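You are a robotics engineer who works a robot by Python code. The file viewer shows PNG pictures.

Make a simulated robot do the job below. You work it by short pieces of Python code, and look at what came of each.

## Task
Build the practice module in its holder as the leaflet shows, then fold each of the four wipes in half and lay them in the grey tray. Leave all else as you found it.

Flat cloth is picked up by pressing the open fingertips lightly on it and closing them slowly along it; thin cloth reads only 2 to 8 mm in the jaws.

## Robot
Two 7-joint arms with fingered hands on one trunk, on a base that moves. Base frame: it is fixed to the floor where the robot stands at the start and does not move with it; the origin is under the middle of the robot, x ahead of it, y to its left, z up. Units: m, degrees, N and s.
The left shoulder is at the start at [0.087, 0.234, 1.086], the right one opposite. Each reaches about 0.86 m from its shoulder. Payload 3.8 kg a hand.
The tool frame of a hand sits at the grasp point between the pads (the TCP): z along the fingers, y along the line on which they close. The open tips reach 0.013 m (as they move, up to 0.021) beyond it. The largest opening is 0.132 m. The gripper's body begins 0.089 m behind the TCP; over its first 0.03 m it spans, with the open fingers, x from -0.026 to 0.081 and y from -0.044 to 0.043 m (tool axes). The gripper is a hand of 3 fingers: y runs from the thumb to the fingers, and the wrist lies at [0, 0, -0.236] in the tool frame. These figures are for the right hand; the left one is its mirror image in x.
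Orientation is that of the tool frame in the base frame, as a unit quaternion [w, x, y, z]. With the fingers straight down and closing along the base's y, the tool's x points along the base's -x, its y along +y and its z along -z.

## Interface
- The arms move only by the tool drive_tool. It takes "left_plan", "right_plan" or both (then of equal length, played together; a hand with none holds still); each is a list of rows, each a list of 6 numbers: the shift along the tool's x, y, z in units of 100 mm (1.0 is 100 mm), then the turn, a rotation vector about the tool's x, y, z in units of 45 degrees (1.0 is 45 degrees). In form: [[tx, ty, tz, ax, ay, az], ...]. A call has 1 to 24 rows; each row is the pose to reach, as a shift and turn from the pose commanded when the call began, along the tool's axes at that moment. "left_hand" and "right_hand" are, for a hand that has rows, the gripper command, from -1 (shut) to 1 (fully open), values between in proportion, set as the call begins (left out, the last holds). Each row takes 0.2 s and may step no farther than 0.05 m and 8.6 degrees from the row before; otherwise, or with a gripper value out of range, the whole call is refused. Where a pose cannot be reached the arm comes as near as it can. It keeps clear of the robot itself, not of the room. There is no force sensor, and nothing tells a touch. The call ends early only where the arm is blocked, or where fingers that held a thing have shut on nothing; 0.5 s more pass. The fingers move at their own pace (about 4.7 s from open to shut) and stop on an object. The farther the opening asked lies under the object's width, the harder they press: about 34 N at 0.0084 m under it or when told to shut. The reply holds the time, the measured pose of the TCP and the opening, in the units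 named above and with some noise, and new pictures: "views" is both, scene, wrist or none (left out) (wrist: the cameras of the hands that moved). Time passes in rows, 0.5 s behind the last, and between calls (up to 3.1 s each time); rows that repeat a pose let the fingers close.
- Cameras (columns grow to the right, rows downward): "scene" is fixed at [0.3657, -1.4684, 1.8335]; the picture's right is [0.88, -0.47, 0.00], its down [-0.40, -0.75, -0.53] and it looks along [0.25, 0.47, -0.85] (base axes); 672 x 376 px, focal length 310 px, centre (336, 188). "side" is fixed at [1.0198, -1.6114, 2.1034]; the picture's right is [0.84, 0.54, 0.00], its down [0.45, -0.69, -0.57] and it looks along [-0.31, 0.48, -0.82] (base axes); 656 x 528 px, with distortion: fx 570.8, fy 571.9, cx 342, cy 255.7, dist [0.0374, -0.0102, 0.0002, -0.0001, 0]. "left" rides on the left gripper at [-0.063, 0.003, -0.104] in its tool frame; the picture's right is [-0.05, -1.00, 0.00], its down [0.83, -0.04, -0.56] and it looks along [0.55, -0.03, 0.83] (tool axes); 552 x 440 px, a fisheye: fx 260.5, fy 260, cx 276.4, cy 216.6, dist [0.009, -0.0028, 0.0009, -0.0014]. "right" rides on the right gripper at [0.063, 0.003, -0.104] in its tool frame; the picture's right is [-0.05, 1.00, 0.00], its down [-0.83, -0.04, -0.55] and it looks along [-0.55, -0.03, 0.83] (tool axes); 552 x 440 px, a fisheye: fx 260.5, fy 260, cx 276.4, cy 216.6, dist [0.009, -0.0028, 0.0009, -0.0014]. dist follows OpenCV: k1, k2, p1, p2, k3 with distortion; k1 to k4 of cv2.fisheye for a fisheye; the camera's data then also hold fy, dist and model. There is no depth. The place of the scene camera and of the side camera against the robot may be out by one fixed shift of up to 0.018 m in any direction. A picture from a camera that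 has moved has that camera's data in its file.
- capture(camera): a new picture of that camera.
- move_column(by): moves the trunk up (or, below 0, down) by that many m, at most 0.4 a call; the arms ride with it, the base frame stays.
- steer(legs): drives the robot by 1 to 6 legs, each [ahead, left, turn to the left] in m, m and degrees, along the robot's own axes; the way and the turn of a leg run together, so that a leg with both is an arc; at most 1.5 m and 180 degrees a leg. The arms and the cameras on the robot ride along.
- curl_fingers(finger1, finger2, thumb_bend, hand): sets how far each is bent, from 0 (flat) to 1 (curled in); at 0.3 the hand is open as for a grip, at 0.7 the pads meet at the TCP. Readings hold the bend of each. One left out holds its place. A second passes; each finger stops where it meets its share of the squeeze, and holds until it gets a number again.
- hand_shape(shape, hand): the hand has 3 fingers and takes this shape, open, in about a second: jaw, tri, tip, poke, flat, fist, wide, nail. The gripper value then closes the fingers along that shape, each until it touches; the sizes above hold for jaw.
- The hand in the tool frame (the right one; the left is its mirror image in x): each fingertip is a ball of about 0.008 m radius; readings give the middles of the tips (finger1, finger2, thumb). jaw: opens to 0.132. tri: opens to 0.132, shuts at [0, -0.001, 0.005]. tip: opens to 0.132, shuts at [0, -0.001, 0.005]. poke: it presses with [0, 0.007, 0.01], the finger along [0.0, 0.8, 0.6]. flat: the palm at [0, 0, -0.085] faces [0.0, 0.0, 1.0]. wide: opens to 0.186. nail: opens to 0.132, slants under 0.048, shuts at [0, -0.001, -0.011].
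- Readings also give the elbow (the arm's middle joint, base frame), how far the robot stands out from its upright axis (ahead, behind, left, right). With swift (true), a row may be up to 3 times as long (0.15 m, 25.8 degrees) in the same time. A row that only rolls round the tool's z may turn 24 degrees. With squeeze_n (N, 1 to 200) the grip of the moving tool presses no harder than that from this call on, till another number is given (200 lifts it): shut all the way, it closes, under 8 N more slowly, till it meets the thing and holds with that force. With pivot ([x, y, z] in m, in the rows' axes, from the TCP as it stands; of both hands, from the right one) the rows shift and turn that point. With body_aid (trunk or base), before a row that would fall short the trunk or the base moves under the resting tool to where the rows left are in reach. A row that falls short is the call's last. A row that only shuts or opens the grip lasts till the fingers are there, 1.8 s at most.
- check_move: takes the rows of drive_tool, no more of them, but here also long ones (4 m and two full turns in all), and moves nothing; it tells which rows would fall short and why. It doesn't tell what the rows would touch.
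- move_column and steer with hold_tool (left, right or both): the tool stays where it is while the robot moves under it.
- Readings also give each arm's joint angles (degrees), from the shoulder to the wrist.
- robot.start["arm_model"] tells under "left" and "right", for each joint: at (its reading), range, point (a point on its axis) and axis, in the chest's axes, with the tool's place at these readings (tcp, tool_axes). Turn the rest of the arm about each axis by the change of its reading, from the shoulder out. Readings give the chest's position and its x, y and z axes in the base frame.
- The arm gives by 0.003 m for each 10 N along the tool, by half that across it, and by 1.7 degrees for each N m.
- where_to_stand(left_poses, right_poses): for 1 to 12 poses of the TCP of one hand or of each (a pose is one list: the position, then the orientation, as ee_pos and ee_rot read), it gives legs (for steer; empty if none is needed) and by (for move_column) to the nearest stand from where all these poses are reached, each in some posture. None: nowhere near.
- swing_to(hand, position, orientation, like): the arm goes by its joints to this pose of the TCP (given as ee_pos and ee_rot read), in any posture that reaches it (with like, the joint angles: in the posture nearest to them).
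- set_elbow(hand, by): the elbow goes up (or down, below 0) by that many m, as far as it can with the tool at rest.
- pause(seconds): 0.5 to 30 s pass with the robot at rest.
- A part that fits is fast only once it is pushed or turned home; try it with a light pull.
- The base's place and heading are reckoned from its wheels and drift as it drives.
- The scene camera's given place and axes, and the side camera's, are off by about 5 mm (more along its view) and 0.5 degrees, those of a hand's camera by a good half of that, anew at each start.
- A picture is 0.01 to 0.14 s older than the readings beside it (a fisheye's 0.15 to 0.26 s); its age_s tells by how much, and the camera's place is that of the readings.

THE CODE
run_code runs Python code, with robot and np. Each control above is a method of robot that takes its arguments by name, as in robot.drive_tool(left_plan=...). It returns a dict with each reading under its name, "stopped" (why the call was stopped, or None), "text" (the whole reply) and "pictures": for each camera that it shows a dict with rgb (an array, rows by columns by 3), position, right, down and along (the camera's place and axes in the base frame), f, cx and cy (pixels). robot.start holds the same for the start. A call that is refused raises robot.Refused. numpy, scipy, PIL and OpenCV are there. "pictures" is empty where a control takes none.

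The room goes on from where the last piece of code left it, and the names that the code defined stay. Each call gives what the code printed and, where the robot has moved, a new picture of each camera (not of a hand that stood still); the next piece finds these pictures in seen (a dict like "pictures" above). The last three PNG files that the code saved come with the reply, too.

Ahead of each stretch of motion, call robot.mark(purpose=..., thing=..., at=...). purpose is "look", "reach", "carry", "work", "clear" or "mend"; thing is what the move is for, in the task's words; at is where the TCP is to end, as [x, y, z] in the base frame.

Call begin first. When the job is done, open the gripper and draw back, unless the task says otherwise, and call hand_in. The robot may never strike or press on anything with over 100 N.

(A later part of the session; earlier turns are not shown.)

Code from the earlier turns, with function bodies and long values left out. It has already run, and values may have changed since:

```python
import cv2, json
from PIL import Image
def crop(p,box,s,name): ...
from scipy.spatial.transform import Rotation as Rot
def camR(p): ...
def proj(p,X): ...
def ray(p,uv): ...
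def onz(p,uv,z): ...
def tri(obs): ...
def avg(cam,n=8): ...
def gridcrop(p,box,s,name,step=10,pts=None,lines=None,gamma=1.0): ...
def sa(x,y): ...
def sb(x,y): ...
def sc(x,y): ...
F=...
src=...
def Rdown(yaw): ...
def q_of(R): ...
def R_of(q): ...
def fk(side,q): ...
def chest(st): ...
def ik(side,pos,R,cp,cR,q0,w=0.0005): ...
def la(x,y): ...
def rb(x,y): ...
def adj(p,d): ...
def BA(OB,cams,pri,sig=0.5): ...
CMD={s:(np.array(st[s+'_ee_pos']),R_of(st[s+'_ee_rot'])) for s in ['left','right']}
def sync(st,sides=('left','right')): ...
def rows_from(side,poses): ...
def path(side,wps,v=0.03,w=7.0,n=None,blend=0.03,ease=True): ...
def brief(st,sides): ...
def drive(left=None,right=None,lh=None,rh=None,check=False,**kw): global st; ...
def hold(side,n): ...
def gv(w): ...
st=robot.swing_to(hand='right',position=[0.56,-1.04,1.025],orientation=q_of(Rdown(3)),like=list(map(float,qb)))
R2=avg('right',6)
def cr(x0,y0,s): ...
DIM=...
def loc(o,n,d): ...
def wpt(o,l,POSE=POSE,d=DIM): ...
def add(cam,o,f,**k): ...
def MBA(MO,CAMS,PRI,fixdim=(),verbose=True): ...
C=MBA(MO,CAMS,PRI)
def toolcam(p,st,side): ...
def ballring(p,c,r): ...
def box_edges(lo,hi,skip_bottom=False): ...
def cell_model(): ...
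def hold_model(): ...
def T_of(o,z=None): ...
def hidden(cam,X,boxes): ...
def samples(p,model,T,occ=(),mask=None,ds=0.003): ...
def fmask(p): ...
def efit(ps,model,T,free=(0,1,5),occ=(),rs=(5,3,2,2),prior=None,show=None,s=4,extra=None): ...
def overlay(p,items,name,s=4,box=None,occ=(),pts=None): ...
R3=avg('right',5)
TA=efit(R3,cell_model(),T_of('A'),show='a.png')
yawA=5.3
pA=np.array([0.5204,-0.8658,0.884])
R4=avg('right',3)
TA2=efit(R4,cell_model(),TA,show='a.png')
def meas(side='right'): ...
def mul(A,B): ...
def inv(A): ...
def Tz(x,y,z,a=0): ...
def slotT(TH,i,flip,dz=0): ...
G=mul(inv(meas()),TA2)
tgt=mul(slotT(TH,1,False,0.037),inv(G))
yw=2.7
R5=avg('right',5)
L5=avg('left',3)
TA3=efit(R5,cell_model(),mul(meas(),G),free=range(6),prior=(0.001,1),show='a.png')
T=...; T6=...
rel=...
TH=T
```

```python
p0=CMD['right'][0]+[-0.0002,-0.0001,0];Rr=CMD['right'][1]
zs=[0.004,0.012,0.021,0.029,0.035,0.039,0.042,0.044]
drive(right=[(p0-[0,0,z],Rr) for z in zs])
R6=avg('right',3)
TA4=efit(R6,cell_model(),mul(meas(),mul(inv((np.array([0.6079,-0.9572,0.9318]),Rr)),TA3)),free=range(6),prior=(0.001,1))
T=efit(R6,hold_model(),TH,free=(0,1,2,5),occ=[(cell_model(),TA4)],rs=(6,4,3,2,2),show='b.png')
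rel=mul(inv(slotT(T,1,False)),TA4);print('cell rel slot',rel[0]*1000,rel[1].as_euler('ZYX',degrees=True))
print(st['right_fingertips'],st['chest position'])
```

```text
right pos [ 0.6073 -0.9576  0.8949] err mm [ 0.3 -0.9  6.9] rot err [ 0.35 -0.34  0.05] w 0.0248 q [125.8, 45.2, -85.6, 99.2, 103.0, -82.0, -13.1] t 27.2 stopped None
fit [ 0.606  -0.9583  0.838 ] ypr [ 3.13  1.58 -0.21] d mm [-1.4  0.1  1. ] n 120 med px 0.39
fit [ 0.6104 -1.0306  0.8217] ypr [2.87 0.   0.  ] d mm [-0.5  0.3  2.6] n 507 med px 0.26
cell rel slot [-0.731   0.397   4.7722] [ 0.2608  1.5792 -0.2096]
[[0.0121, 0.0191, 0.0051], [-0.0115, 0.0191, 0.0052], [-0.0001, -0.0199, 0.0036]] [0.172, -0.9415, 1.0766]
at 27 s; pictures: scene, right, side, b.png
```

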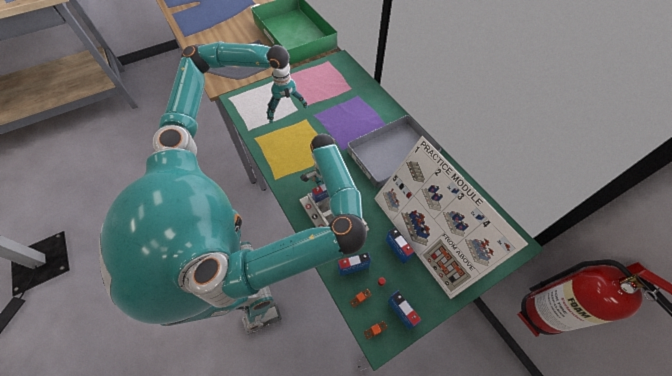

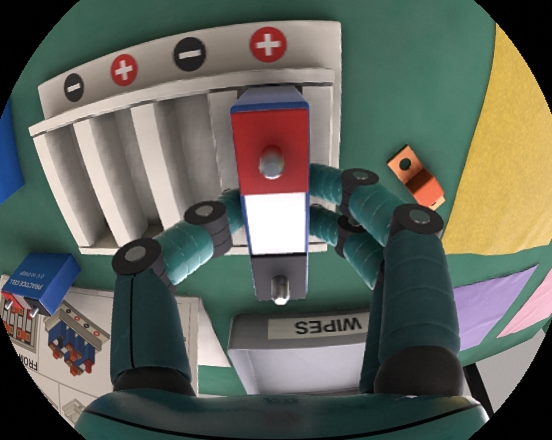

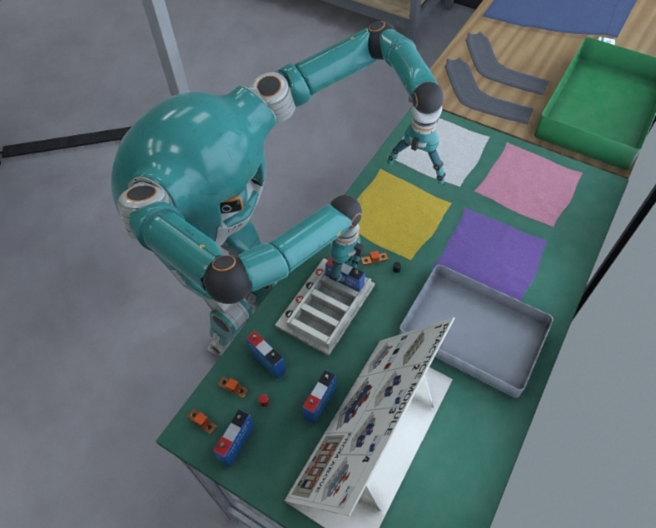

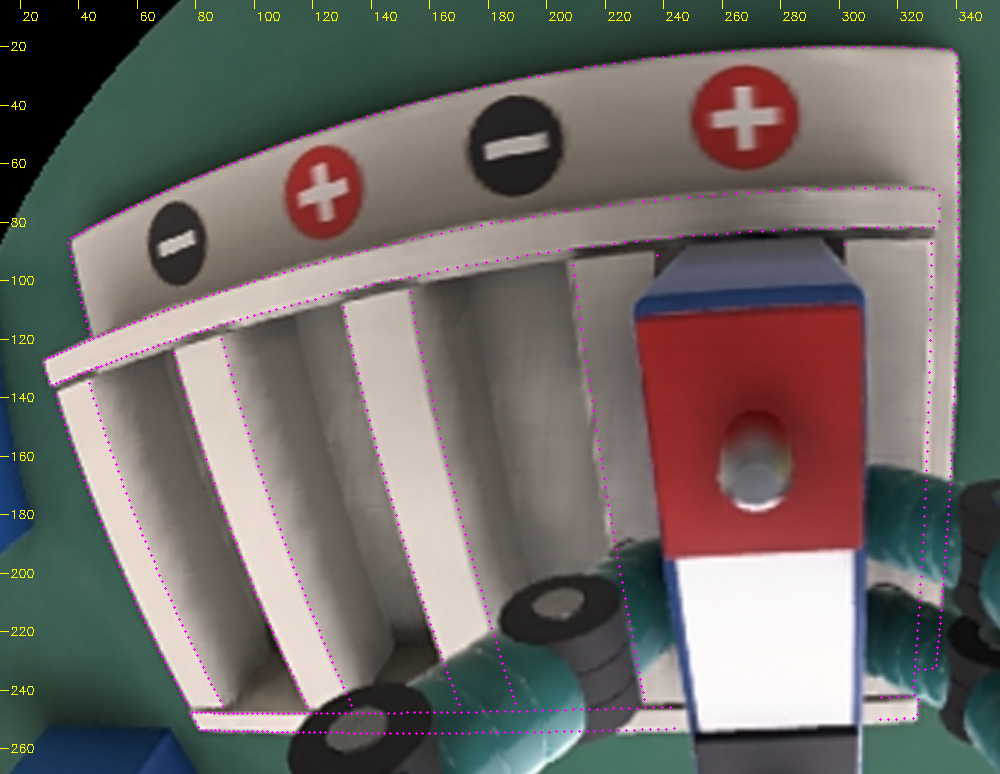

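```python
robot.mark(purpose='work',thing='first cell, light pull',at=[0.607,-0.957,0.898])
pz=CMD['right'][0].copy()
drive(right=[(np.r_[pz[:2],z],Rr) for z in (0.893,0.896,0.898)])
R7=avg('right',3)
T7=efit(R7,hold_model(),T,free=range(6),occ=[(cell_model(),TA4)],rs=(6,4,3,2,2),show='b.png')
T6=efit(R6,hold_model(),T,free=range(6),occ=[(cell_model(),TA4)],rs=(6,4,3,2,2))
```

```text
right pos [ 0.6068 -0.957   0.8978] err mm [-0.2 -0.3 -0.2] rot err [ 0.12 -0.11  0.16] w 0.0246 q [126.0, 45.2, -85.3, 99.2, 103.4, -82.6, -13.1] t 28.3 stopped None
fit [ 0.6102 -1.0305  0.8231] ypr [ 2.83 -0.09  0.46] d mm [-0.2  0.1  1.4] n 517 med px 0.18
fit [ 0.6105 -1.0306  0.8219] ypr [ 2.88 -0.13  0.53] d mm [0.1 0.  0.2] n 517 med px 0.2
at 28 s; pictures: scene, side, b.png
```

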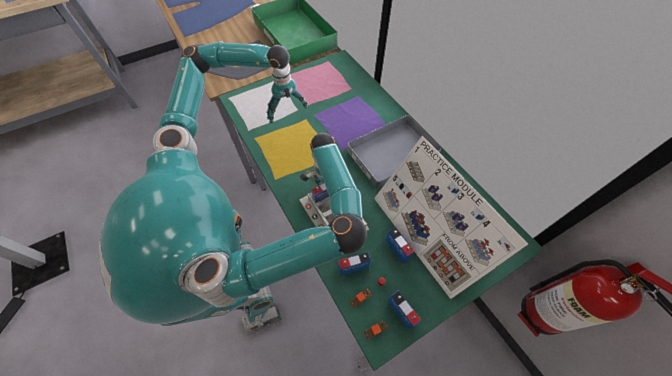

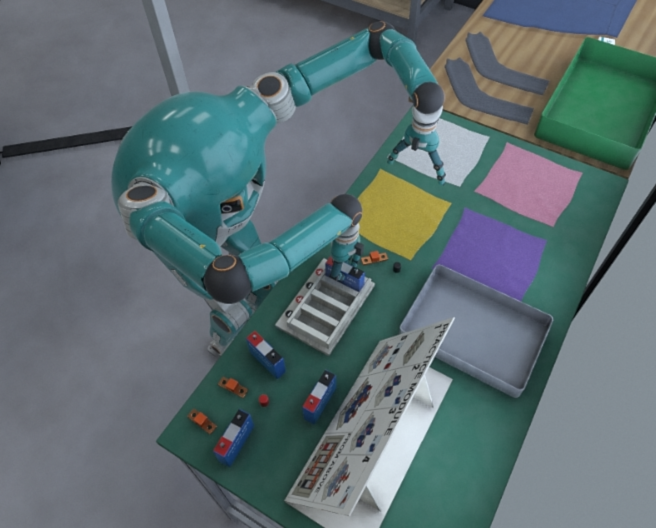

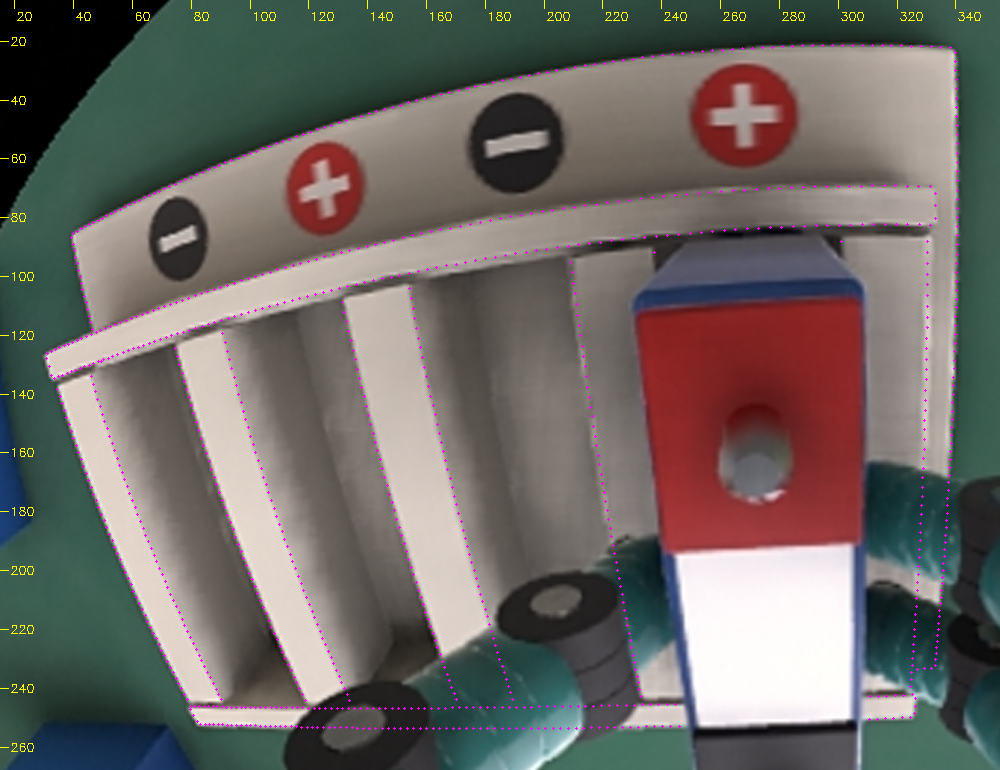

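```python
for i in range(3):
    r=robot.capture(camera='right');p=r['pictures']['right'];print(r['text'],p['position'],p['age_s'])
    efit(p,hold_model(),T,free=range(6),occ=[(cell_model(),TA4)],rs=(6,4,3,2,2))
R7=avg('right',4)
gridcrop(R7,(210,60,350,320),4,'a.png',20);gridcrop(R6,(210,60,350,320),4,'b.png',20)
Image.fromarray(np.hstack([np.array(Image.open('b.png')),np.array(Image.open('a.png'))])).save('a.png')
import os;os.remove('b.png')
```

```text
taken [ 0.5434 -0.9577  1.002 ] 0.18
fit [ 0.6102 -1.0305  0.8231] ypr [ 2.83 -0.09  0.46] d mm [-0.2  0.1  1.4] n 516 med px 0.18
taken [ 0.5434 -0.9577  1.002 ] 0.18
fit [ 0.6102 -1.0305  0.8231] ypr [ 2.83 -0.09  0.46] d mm [-0.2  0.1  1.4] n 517 med px 0.19
taken [ 0.5434 -0.9577  1.002 ] 0.18
fit [ 0.6102 -1.0305  0.8231] ypr [ 2.83 -0.09  0.46] d mm [-0.2  0.1  1.4] n 516 med px 0.18
at 28 s; pictures: a.png
```

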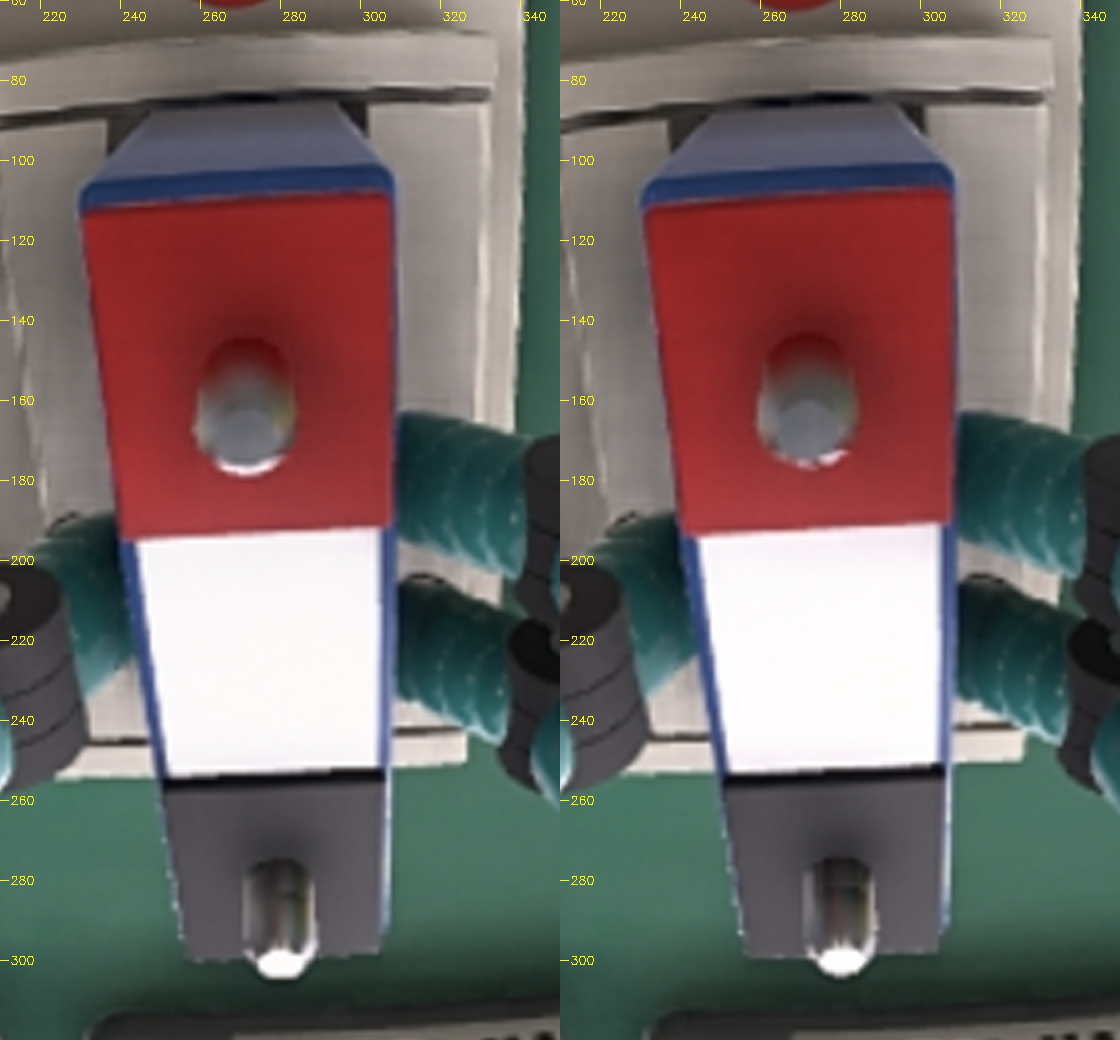

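```python
st=robot.pause(seconds=0.5);brief(st,['right'])
R7=avg('right',3)
T7=efit(R7,hold_model(),T,free=range(6),occ=[(cell_model(),TA4)],rs=(6,4,3,2,2))
```

```text
right pos [ 0.6073 -0.9569  0.8975] err mm [ 0.3 -0.2 -0.5] rot err [0.   0.   0.16] w 0.0246 q [126.0, 45.0, -85.3, 98.9, 103.4, -82.7, -13.2] t 28.8 stopped None
fit [ 0.6105 -1.0305  0.8223] ypr [ 2.87 -0.1   0.46] d mm [0.1 0.1 0.6] n 513 med px 0.19
at 29 s; pictures: scene, side
```

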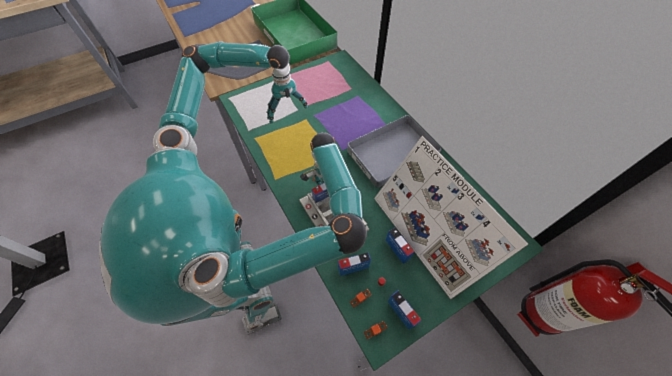

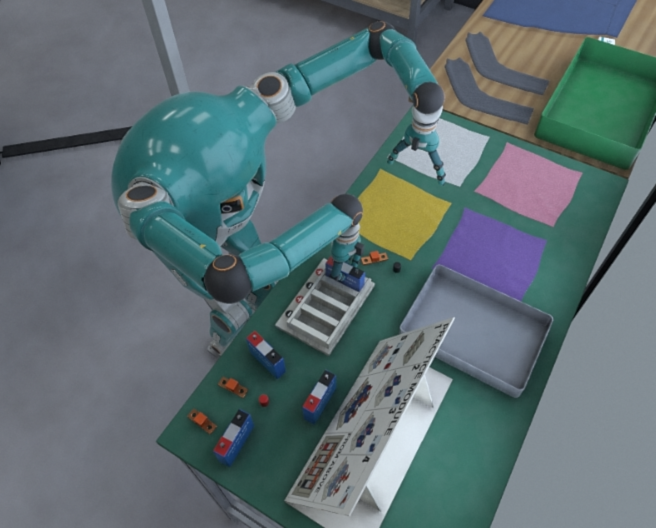

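```python
def rectify(p,O,U,V,w,h,name=None):
    u,v=np.meshgrid(np.linspace(0,1,w),np.linspace(0,1,h))
    X=np.array(O)+u[...,None]*np.array(U)+v[...,None]*np.array(V)
    q=proj(p,X.reshape(-1,3)).reshape(h,w,2).astype(np.float32)
    o=cv2.remap(p['rgb'],q[...,0],q[...,1],cv2.INTER_CUBIC)
    if name: Image.fromarray(o).save(name)
    return o
TL=tri([(C['S'],src[0]),(C['D'],(150+1215/4,200+468/4))])[0];TR=tri([(C['S'],src[1]),(C['D'],(150+800/4,200+1263/4))])[0];BL=tri([(C['S'],F['leaf_BL'][0]),(C['D'],F['leaf_BL'][1])])[0]
print(TL,TR,BL)
rectify(R2,TL,TR-TL,BL-TL,1200,860,'a.png');rectify(R7,TL,TR-TL,BL-TL,1200,860,'b.png');
```

```text
[ 0.9179 -1.0352  1.0903] [ 0.9414 -1.4555  1.0888] [ 0.766  -1.0432  0.8259]
at 29 s; pictures: a.png, b.png
```

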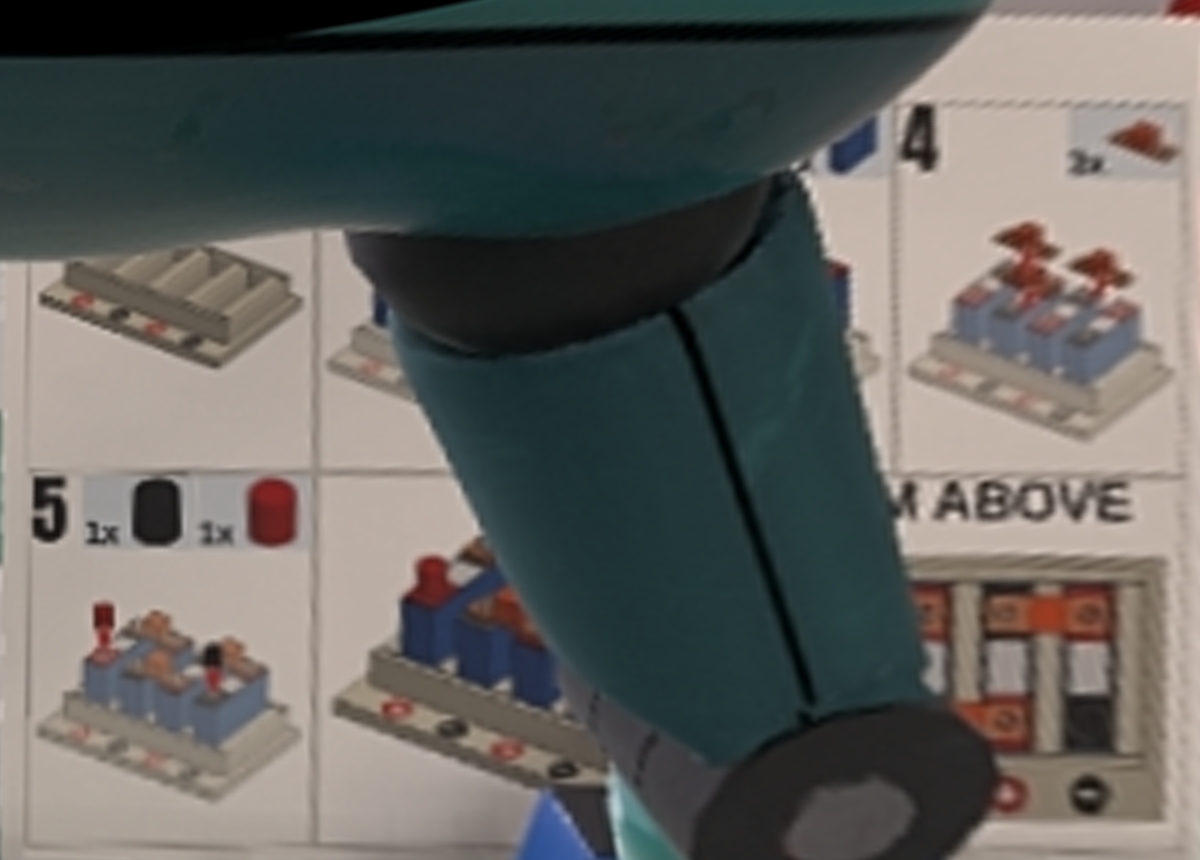

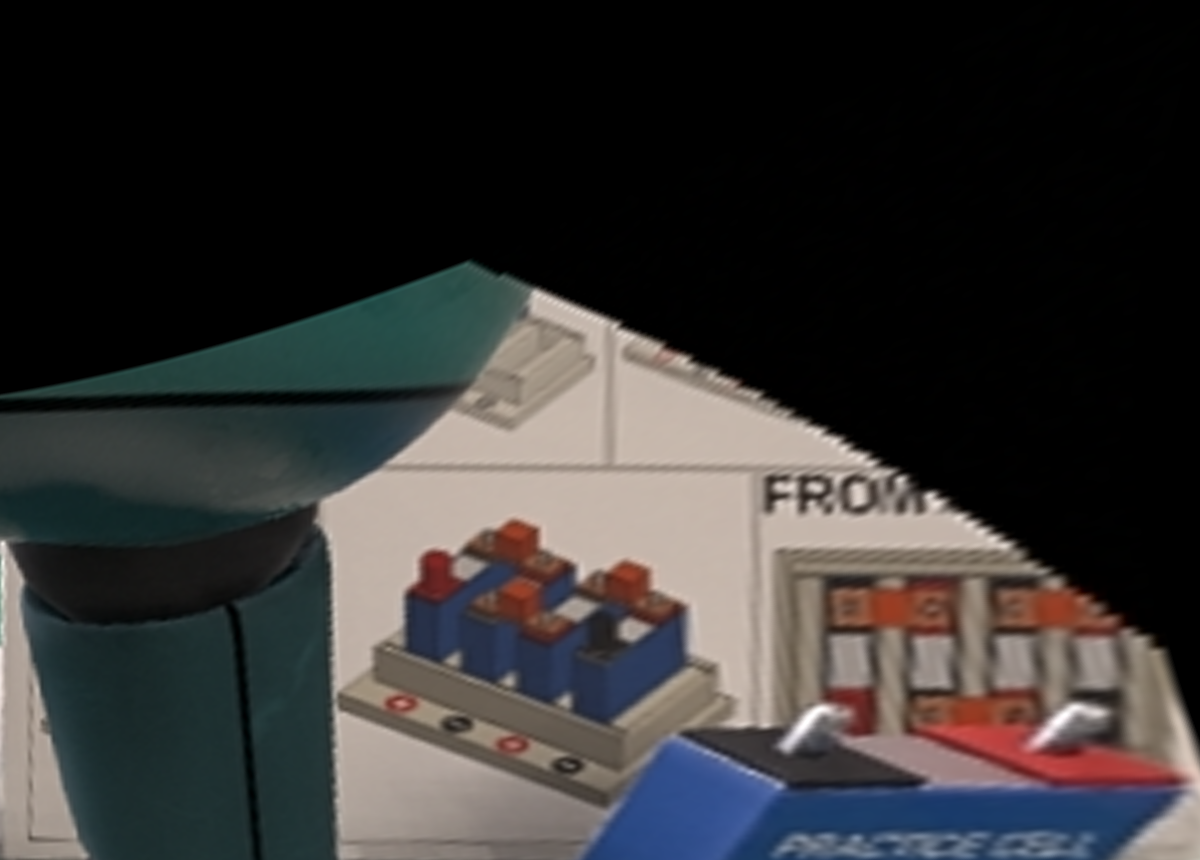

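```python
robot.mark(purpose='work',thing='first cell, press home',at=[0.607,-0.957,0.895])
xy=np.array([0.6069,-0.9572])
def zs_(xy,zs,R): return [(np.r_[xy,z],R) for z in zs]
drive(right=zs_(xy,(0.902,0.907),Rr))
drive(right=zs_(xy,(0.902,0.897,0.893,0.889,0.886,0.8835),Rr))
R8=avg('right',2);T8=efit(R8,hold_model(),T,free=range(6),occ=[(cell_model(),TA4)],rs=(6,4,3,2,2))
drive(right=zs_(xy,(0.889,0.894,0.8965,0.8965),Rr))
R9=avg('right',2);T9=efit(R9,hold_model(),T,free=range(6),occ=[(cell_model(),TA4)],rs=(6,4,3,2,2))
gridcrop(R9,(210,60,350,320),3,'a.png',20)
```

```text
right pos [ 0.6074 -0.957   0.9067] err mm [ 0.5  0.2 -0.3] rot err [ 0.12 -0.11  0.16] w 0.0246 q [126.7, 45.3, -84.7, 98.7, 104.2, -83.5, -13.5] t 29.6 stopped None
right pos [ 0.6075 -0.9571  0.8942] err mm [ 0.6  0.1 10.7] rot err [ 0.35 -0.45  0.05] w 0.0254 q [125.2, 45.1, -85.0, 99.2, 102.4, -82.4, -13.0] t 31.2 stopped None
fit [ 0.6105 -1.0305  0.8224] ypr [ 2.84 -0.08  0.44] d mm [0.1 0.1 0.7] n 518 med px 0.19
right pos [ 0.6074 -0.9575  0.896 ] err mm [ 0.5 -0.3 -0.5] rot err [ 0.12 -0.11  0.05] w 0.0252 q [126.1, 45.2, -85.7, 99.2, 103.4, -82.2, -13.3] t 32.2 stopped None
fit [ 0.6105 -1.0308  0.8226] ypr [ 2.85 -0.11  0.45] d mm [ 0.1 -0.2  0.9] n 521 med px 0.19
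at 32 s; pictures: scene, side, a.png
```

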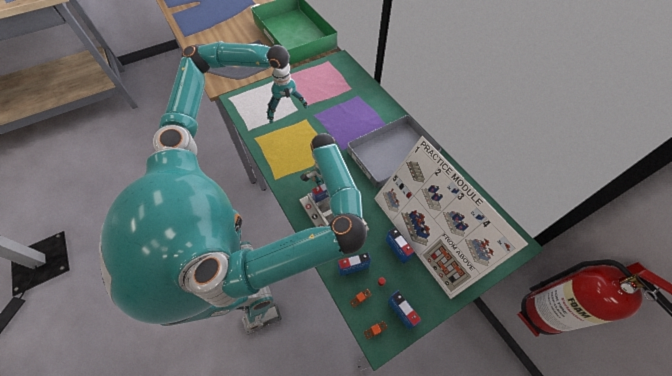

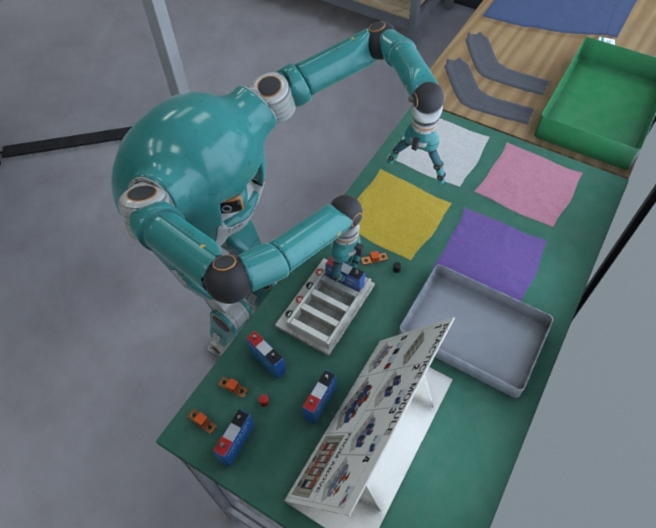

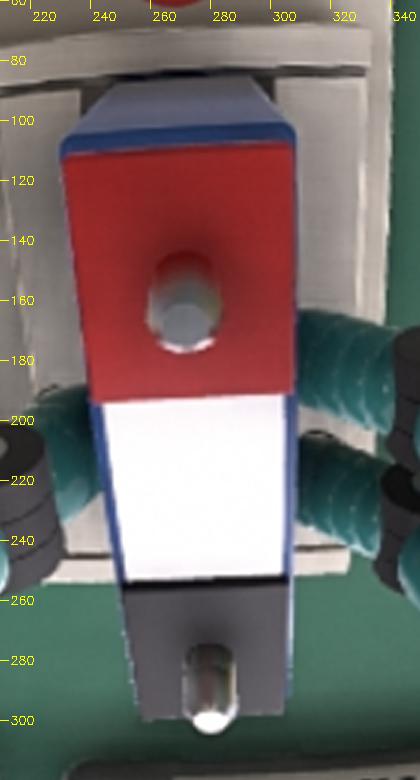

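```python
drive(right=zs_(xy,(0.894,0.892),Rr))
robot.mark(purpose='clear',thing='first cell',at=[0.607,-0.957,0.955])
drive(right=zs_(xy,(0.894,0.895),Rr),rh=gv(0.058))
TH=T9;TH=Tz(0.6105,-1.0306,0.8223,2.85)
robot.mark(purpose='reach',thing='second cell',at=[0.5685,-1.234,0.884])
pp=path('right',[((xy[0],xy[1],0.965),Rr),((0.572,-1.21,0.965),Rdown(-11.7)),((0.5685,-1.234,0.945),Rdown(-11.7))],v=0.035,blend=0.02)
drive(right=pp+[pp[-1]])
R10=avg('right',3)
TB=efit(R10,cell_model(),T_of('B',0.822),show='a.png')
TA5=efit(R10,cell_model(),slotT(TH,1,False),occ=[(hold_model(),TH)],show='b.png')
T=efit(R10,hold_model(),TH,free=(0,1,2,5))
```

```text
right pos [ 0.607  -0.9572  0.8951] err mm [0.1 0.  3.1] rot err [ 0.23 -0.22  0.05] w 0.0252 q [125.9, 45.2, -85.7, 99.2, 103.2, -82.1, -13.2] t 32.8 stopped None
right pos [ 0.6071 -0.9571  0.8946] err mm [ 0.2  0.1 -0.4] rot err [ 0.12 -0.11  0.05] w 0.0389 q [125.9, 45.1, -85.7, 99.2, 103.2, -82.1, -13.2] t 33.7 stopped None
right pos [ 0.568  -1.2339  0.945 ] err mm [-0.5  0.1  0. ] rot err [-0.1   0.13  0.22] w 0.0571 q [120.7, 93.0, -81.6, 118.7, 107.3, -89.1, -26.5] t 36.6 stopped None
fit [ 0.5653 -1.2354  0.822 ] ypr [-10.93   0.     0.  ] d mm [-3.2 -0.3  0. ] n 118 med px 0.22
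fit [ 0.6064 -0.9582  0.8339] ypr [2.47 0.   0.  ] d mm [-0.5  0.5  0. ] n 23 med px 0.07
fit [ 0.6085 -1.0327  0.8227] ypr [2.73 0.   0.  ] d mm [-2.  -2.1  0.4] n 576 med px 0.2
at 37 s; pictures: scene, right, side, a.png, b.png
```

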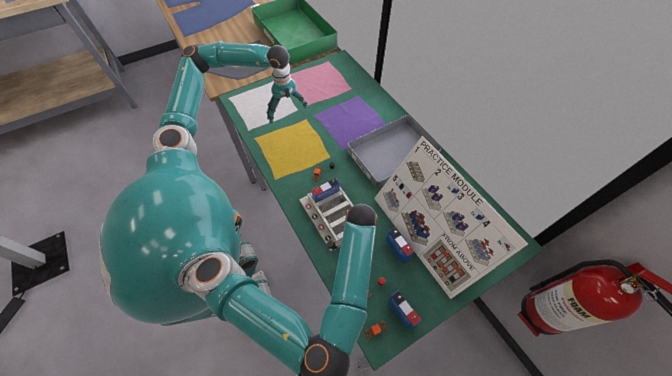

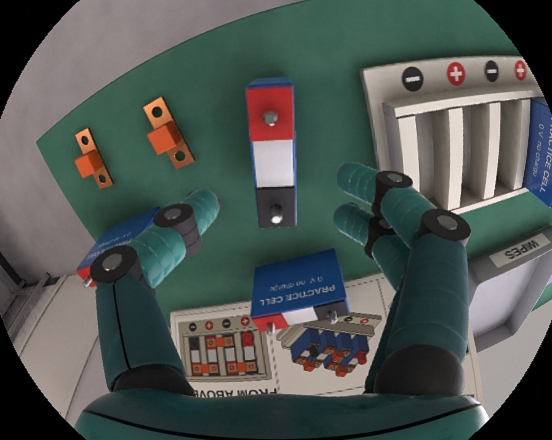

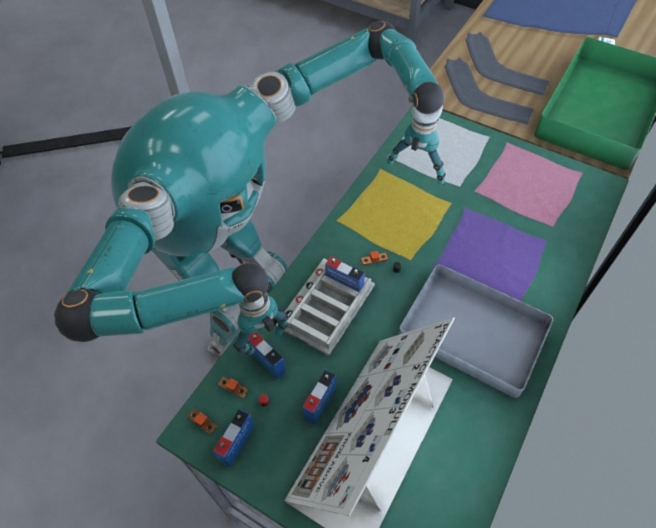

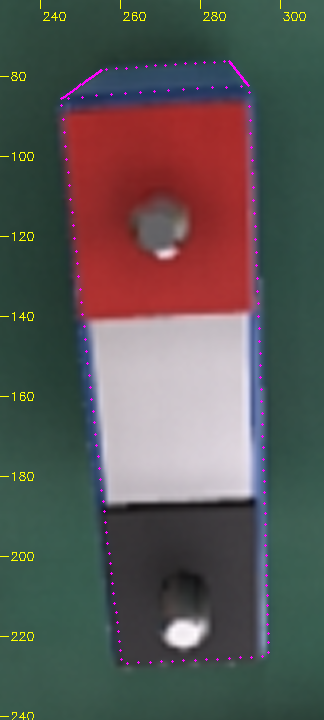

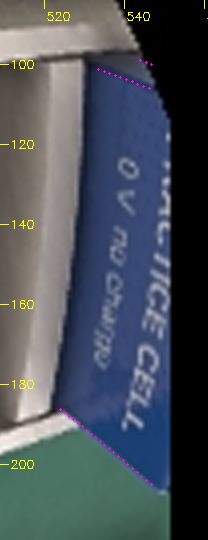

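```python
yB=-11.0;pB=np.array([0.5655,-1.2348,0.883])
drive(right=path('right',[(pB,Rdown(yB))],v=0.02),rh=gv(0.04))
drive(right=hold('right',1),rh=-1)
R11=avg('right',2)
TB2=efit(R11,cell_model(),TB)
G=mul(inv(meas()),TB2)
tgt=mul(slotT(TH,3,False,0.037),inv(G));print(tgt[0],tgt[1].as_euler('ZYX',degrees=True))
yw=tgt[1].as_euler('ZYX',degrees=True)[0]+180
robot.mark(purpose='carry',thing='second cell to slot 3',at=list(map(float,tgt[0]-[0,0,0.037])))
pp=path('right',[(pB+[0,0,0.07],Rdown(yB)),(tgt[0]+[0,0,0.018],Rdown(yw)),(tgt[0],Rdown(yw))],v=0.028,blend=0.018)
drive(right=pp+[pp[-1]])
R12=avg('right',3)
TB3=efit(R12,cell_model(),mul(meas(),G),free=(0,1,3,4,5),prior=(0.001,1),show='a.png')
T=efit(R12,hold_model(),TH,free=(0,1,2,5),occ=[(cell_model(),TB3),(cell_model(),slotT(TH,1,False))],show='b.png')
rel=mul(inv(slotT(T,3,False)),TB3);print('cell rel slot',rel[0]*1000,rel[1].as_euler('ZYX',degrees=True))
TA5=efit(R12,cell_model(),slotT(T,1,False),occ=[(hold_model(),T)],show='c.png')
rel=mul(inv(slotT(T,1,False)),TA5);print('A rel slot',rel[0]*1000,rel[1].as_euler('ZYX',degrees=True))
```

```text
right pos [ 0.5659 -1.2352  0.8829] err mm [ 0.4 -0.4 -0.1] rot err [ 0.22 -0.14 -0.02] w 0.0395 q [117.2, 92.9, -88.3, 121.8, 101.3, -79.9, -26.1] t 38.0 stopped None
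right pos [ 0.5659 -1.2351  0.8824] err mm [ 0.4 -0.3 -0.6] rot err [ 0.23 -0.02 -0.02] w 0.0246 q [117.1, 92.9, -88.3, 121.8, 101.3, -79.8, -26.1] t 39.2 stopped None
fit [ 0.5665 -1.2347  0.822 ] ypr [-12.03   0.     0.  ] d mm [1.2 0.7 0. ] n 101 med px 0.25
[ 0.6112 -1.0551  0.9313] [-176.1436   -0.022   179.7718]
right pos [ 0.6117 -1.0554  0.9314] err mm [ 0.5 -0.3  0.1] rot err [-0.11 -0.23 -0.31] w 0.0246 q [126.0, 61.7, -83.6, 106.7, 105.9, -86.2, -22.3] t 42.0 stopped None
fit [ 0.6129 -1.0546  0.871 ] ypr [ 3.4  -0.79 -0.24] d mm [0.4 0.6 0. ] n 110 med px 0.3
fit [ 0.6099 -1.0306  0.8199] ypr [2.82 0.   0.  ] d mm [-0.6  0.  -2.4] n 408 med px 0.23
cell rel slot [ 1.7683 -0.1434 39.5546] [ 0.5868 -0.7915 -0.2387]
fit [ 0.6064 -0.9565  0.8314] ypr [2.89 0.   0.  ] d mm [0.  2.2 0. ] n 94 med px 0.3
A rel slot [0.1579 2.2081 0.    ] [0.074 0.    0.   ]
at 42 s; pictures: scene, right, side, a.png, b.png, c.png
```

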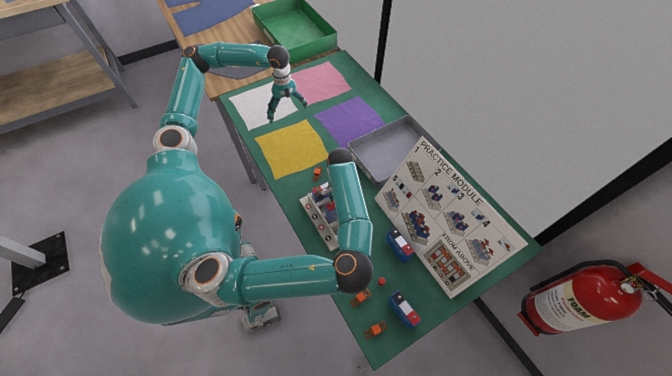

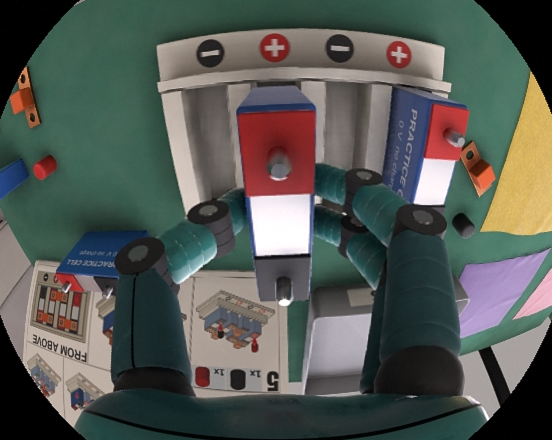

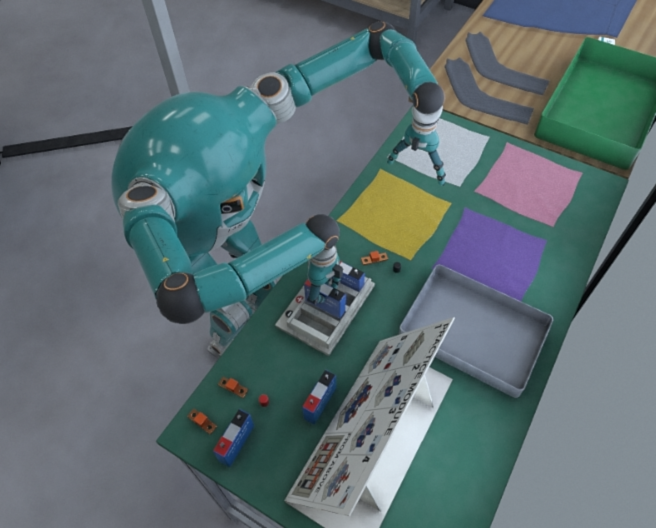

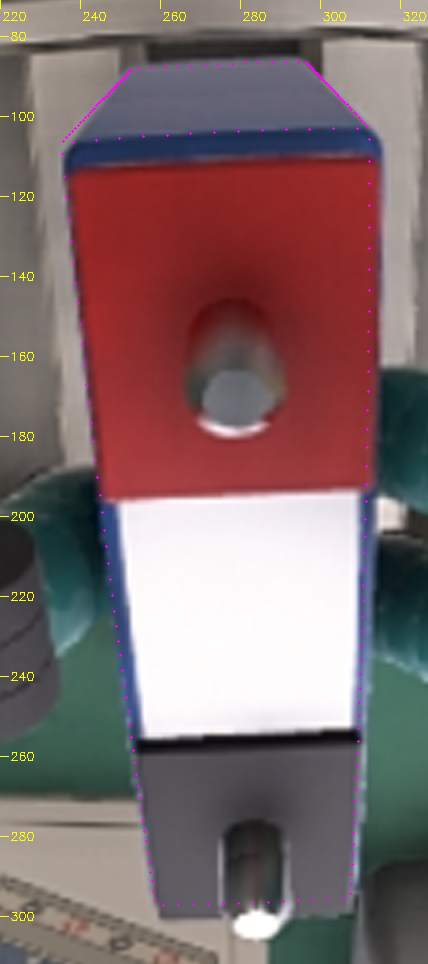

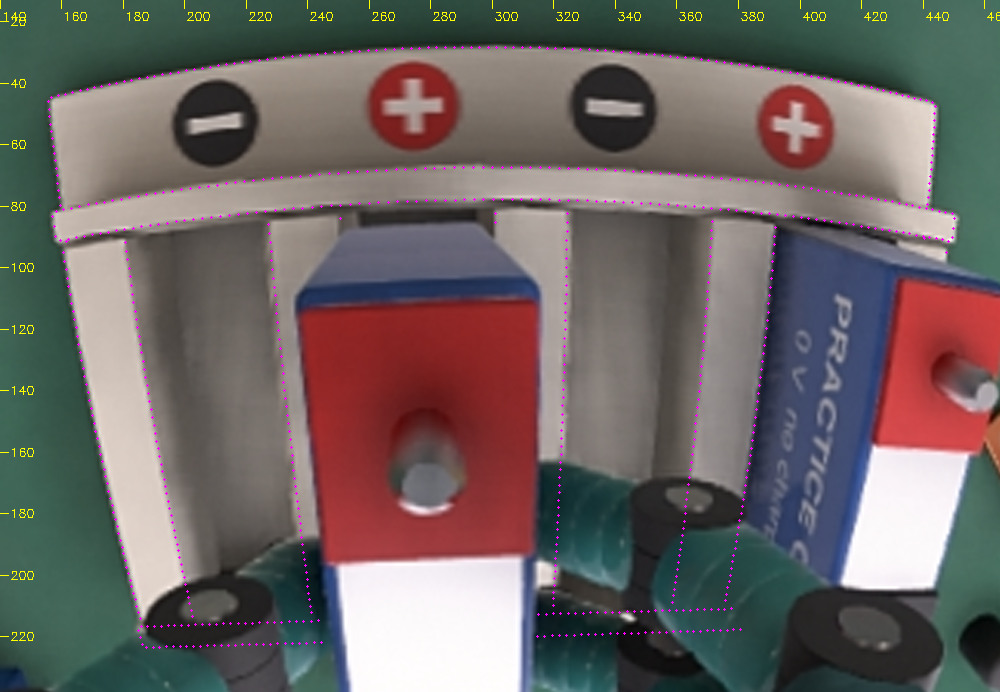

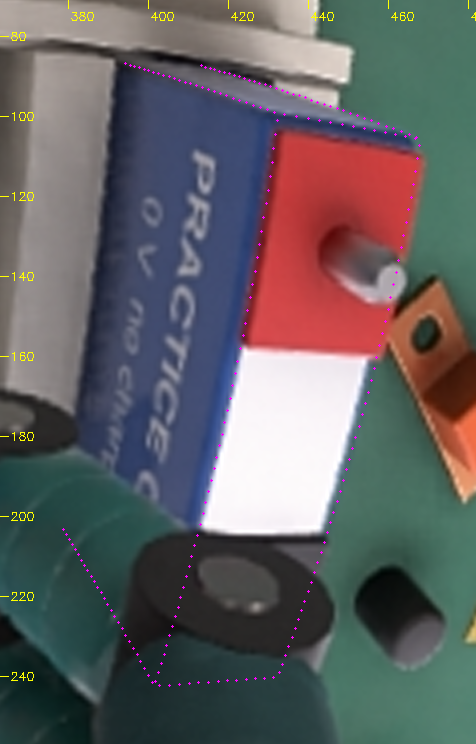

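```python
p0,Rc=CMD['right'];Rr=Rot.from_euler('z',-0.5,degrees=True)*Rc
xy=p0[:2]+[-0.0012,0.0]
drive(right=zs_(xy,(0.927,0.919,0.910,0.902,0.897,0.893,0.890,0.888),Rr))
R13=avg('right',3)
TB4=efit(R13,cell_model(),mul(meas(),mul(inv((np.array([0.6117,-1.0554,0.9314]),Rc)),TB3)),free=(0,1,3,4,5),prior=(0.001,1))
T=efit(R13,hold_model(),TH,free=(0,1,2,5),occ=[(cell_model(),TB4),(cell_model(),slotT(TH,1,False))])
rel=mul(inv(slotT(T,3,False)),TB4);print('cell rel slot',rel[0]*1000,rel[1].as_euler('ZYX',degrees=True))
TA5=efit(R13,cell_model(),slotT(T,1,False),occ=[(hold_model(),T)])
rel=mul(inv(slotT(T,1,False)),TA5);print('A rel slot',rel[0]*1000,rel[1].as_euler('ZYX',degrees=True))
gridcrop(R13,(130,10,510,320),3,'a.png',20)
```

```text
right pos [ 0.6105 -1.0551  0.8942] err mm [0.5 0.  6.2] rot err [ 0.13 -0.46  0.31] w 0.0248 q [122.0, 61.1, -84.7, 108.4, 101.7, -82.7, -20.9] t 43.7 stopped None
fit [ 0.6112 -1.0545  0.8338] ypr [ 3.14 -0.25 -0.02] d mm [-1.  -0.3  0. ] n 115 med px 0.4
fit [ 0.6104 -1.0305  0.8223] ypr [2.81 0.   0.  ] d mm [-0.1  0.1 -0. ] n 386 med px 0.29
cell rel slot [-0.4411 -0.0536 -0.038 ] [ 0.3265 -0.2451 -0.0238]
fit [ 0.607  -0.9568  0.8339] ypr [2.35 0.   0.  ] d mm [0.1 1.8 0. ] n 83 med px 0.23
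A rel slot [0.1566 1.7591 0.    ] [-0.4573  0.      0.    ]
at 44 s; pictures: scene, right, side, a.png
```

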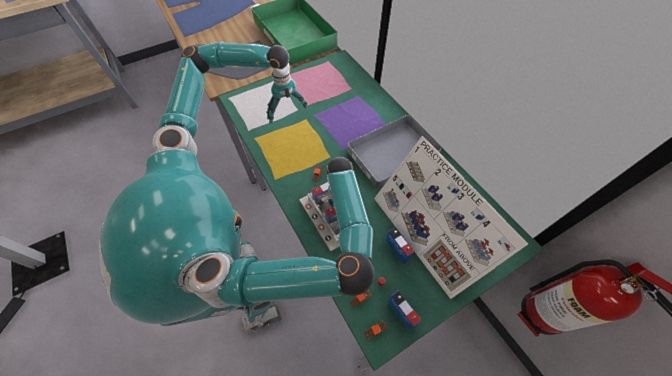

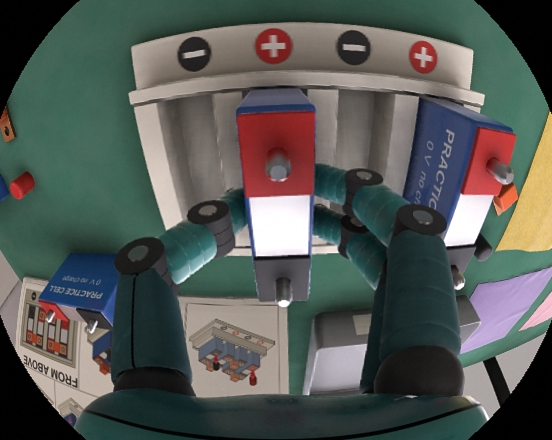

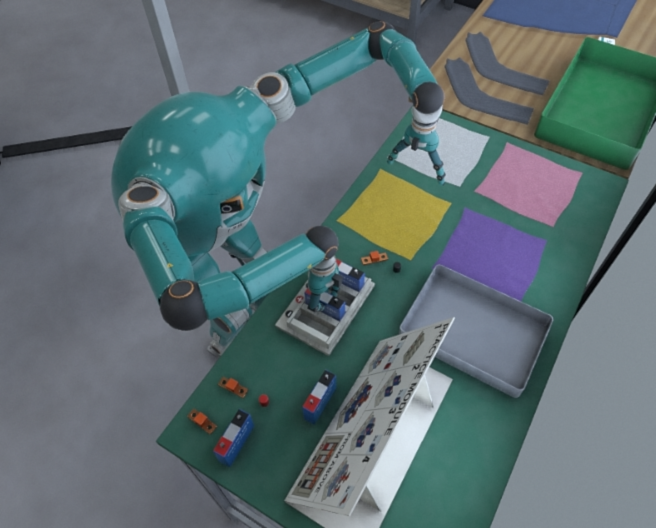

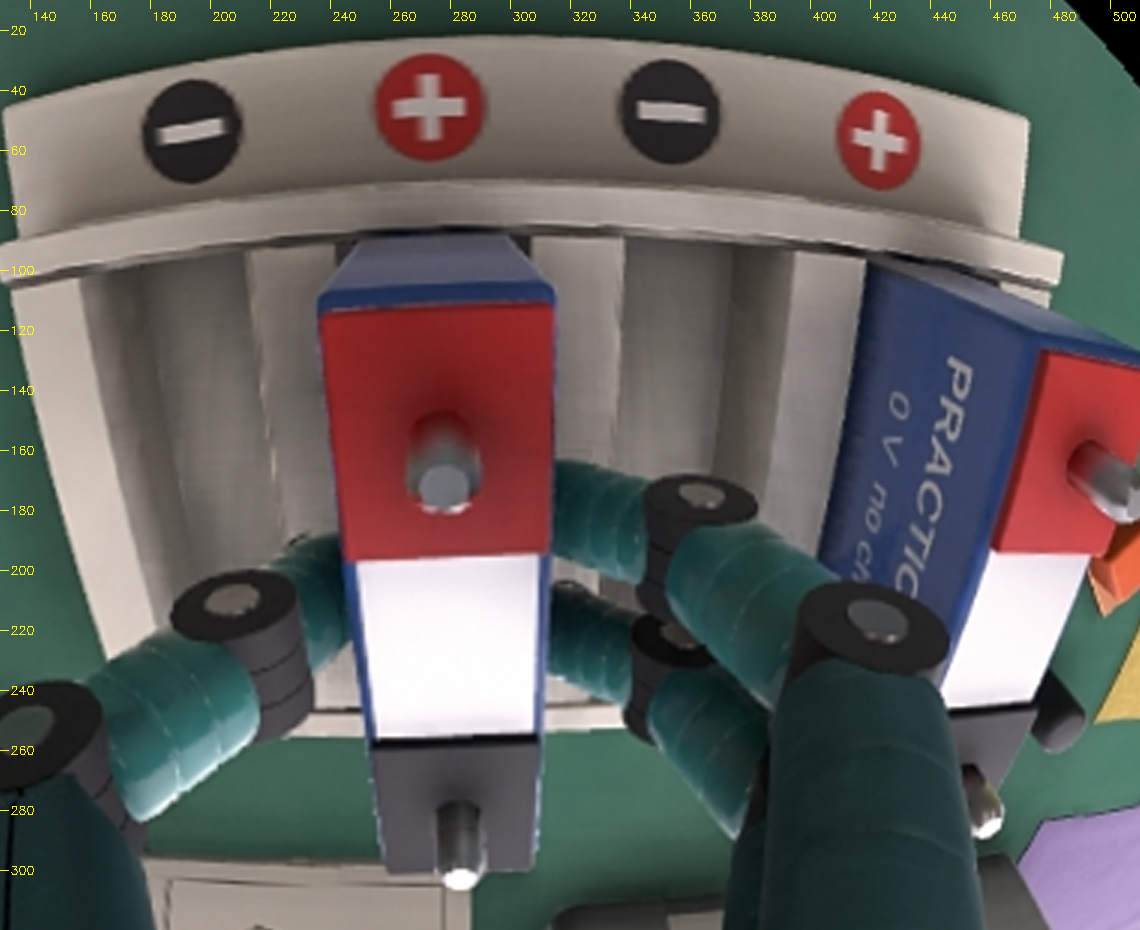

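```python
robot.mark(purpose='clear',thing='second cell',at=[0.61,-1.055,0.96])
drive(right=zs_(xy,(0.893,),Rr))
drive(right=zs_(xy,(0.894,0.895),Rr),rh=gv(0.058))
robot.mark(purpose='reach',thing='third cell',at=[0.731,-1.25,0.883])
def settle(pp):
    p,R=pp[-1];q,_=pp[-2]
    return pp[:-1]+[(p+(q-p)*0.15,R),(p,R)]
pp=path('right',[((xy[0],xy[1],0.97),Rr),((0.722,-1.236,0.97),Rdown(3.7)),((0.731,-1.25,0.945),Rdown(3.7))],v=0.028,blend=0.02)
drive(right=settle(pp),rh=gv(0.126))
st=robot.pause(seconds=0.5);brief(st,['right'])
R14=avg('right',3)
TCc=efit(R14,cell_model(),T_of('C',0.822),show='a.png')
print(st['right_fingertips'])
```

```text
right pos [ 0.6105 -1.0551  0.8947] err mm [0.5 0.  1.7] rot err [ 0.12 -0.34  0.19] w 0.0248 q [122.1, 61.1, -84.6, 108.4, 101.9, -83.0, -21.0] t 44.2 stopped None
right pos [ 0.6107 -1.055   0.8952] err mm [0.7 0.1 0.2] rot err [ 0.01 -0.46  0.31] w 0.0433 q [122.7, 61.0, -85.7, 108.3, 102.2, -82.3, -21.1] t 45.1 stopped None
right pos [ 0.7311 -1.2503  0.9451] err mm [ 0.1 -0.3  0.1] rot err [ 0.23  0.01 -0.03] w 0.1264 q [120.1, 71.1, -83.8, 75.3, 103.7, -92.4, -63.3] t 48.2 stopped None
right pos [ 0.7313 -1.2501  0.9451] err mm [ 0.3 -0.1  0.1] rot err [ 0.23 -0.11 -0.03] w 0.1264 q [120.1, 71.1, -83.8, 75.4, 103.7, -92.3, -63.2] t 48.7 stopped None
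fit [ 0.7294 -1.2502  0.822 ] ypr [94.34  0.    0.  ] d mm [-2.8  0.3  0. ] n 135 med px 0.22
[[0.0124, 0.0703, 0.0056], [-0.0116, 0.0709, 0.0043], [0.0003, -0.0726, 0.0038]]
at 49 s; pictures: scene, right, side, a.png
```

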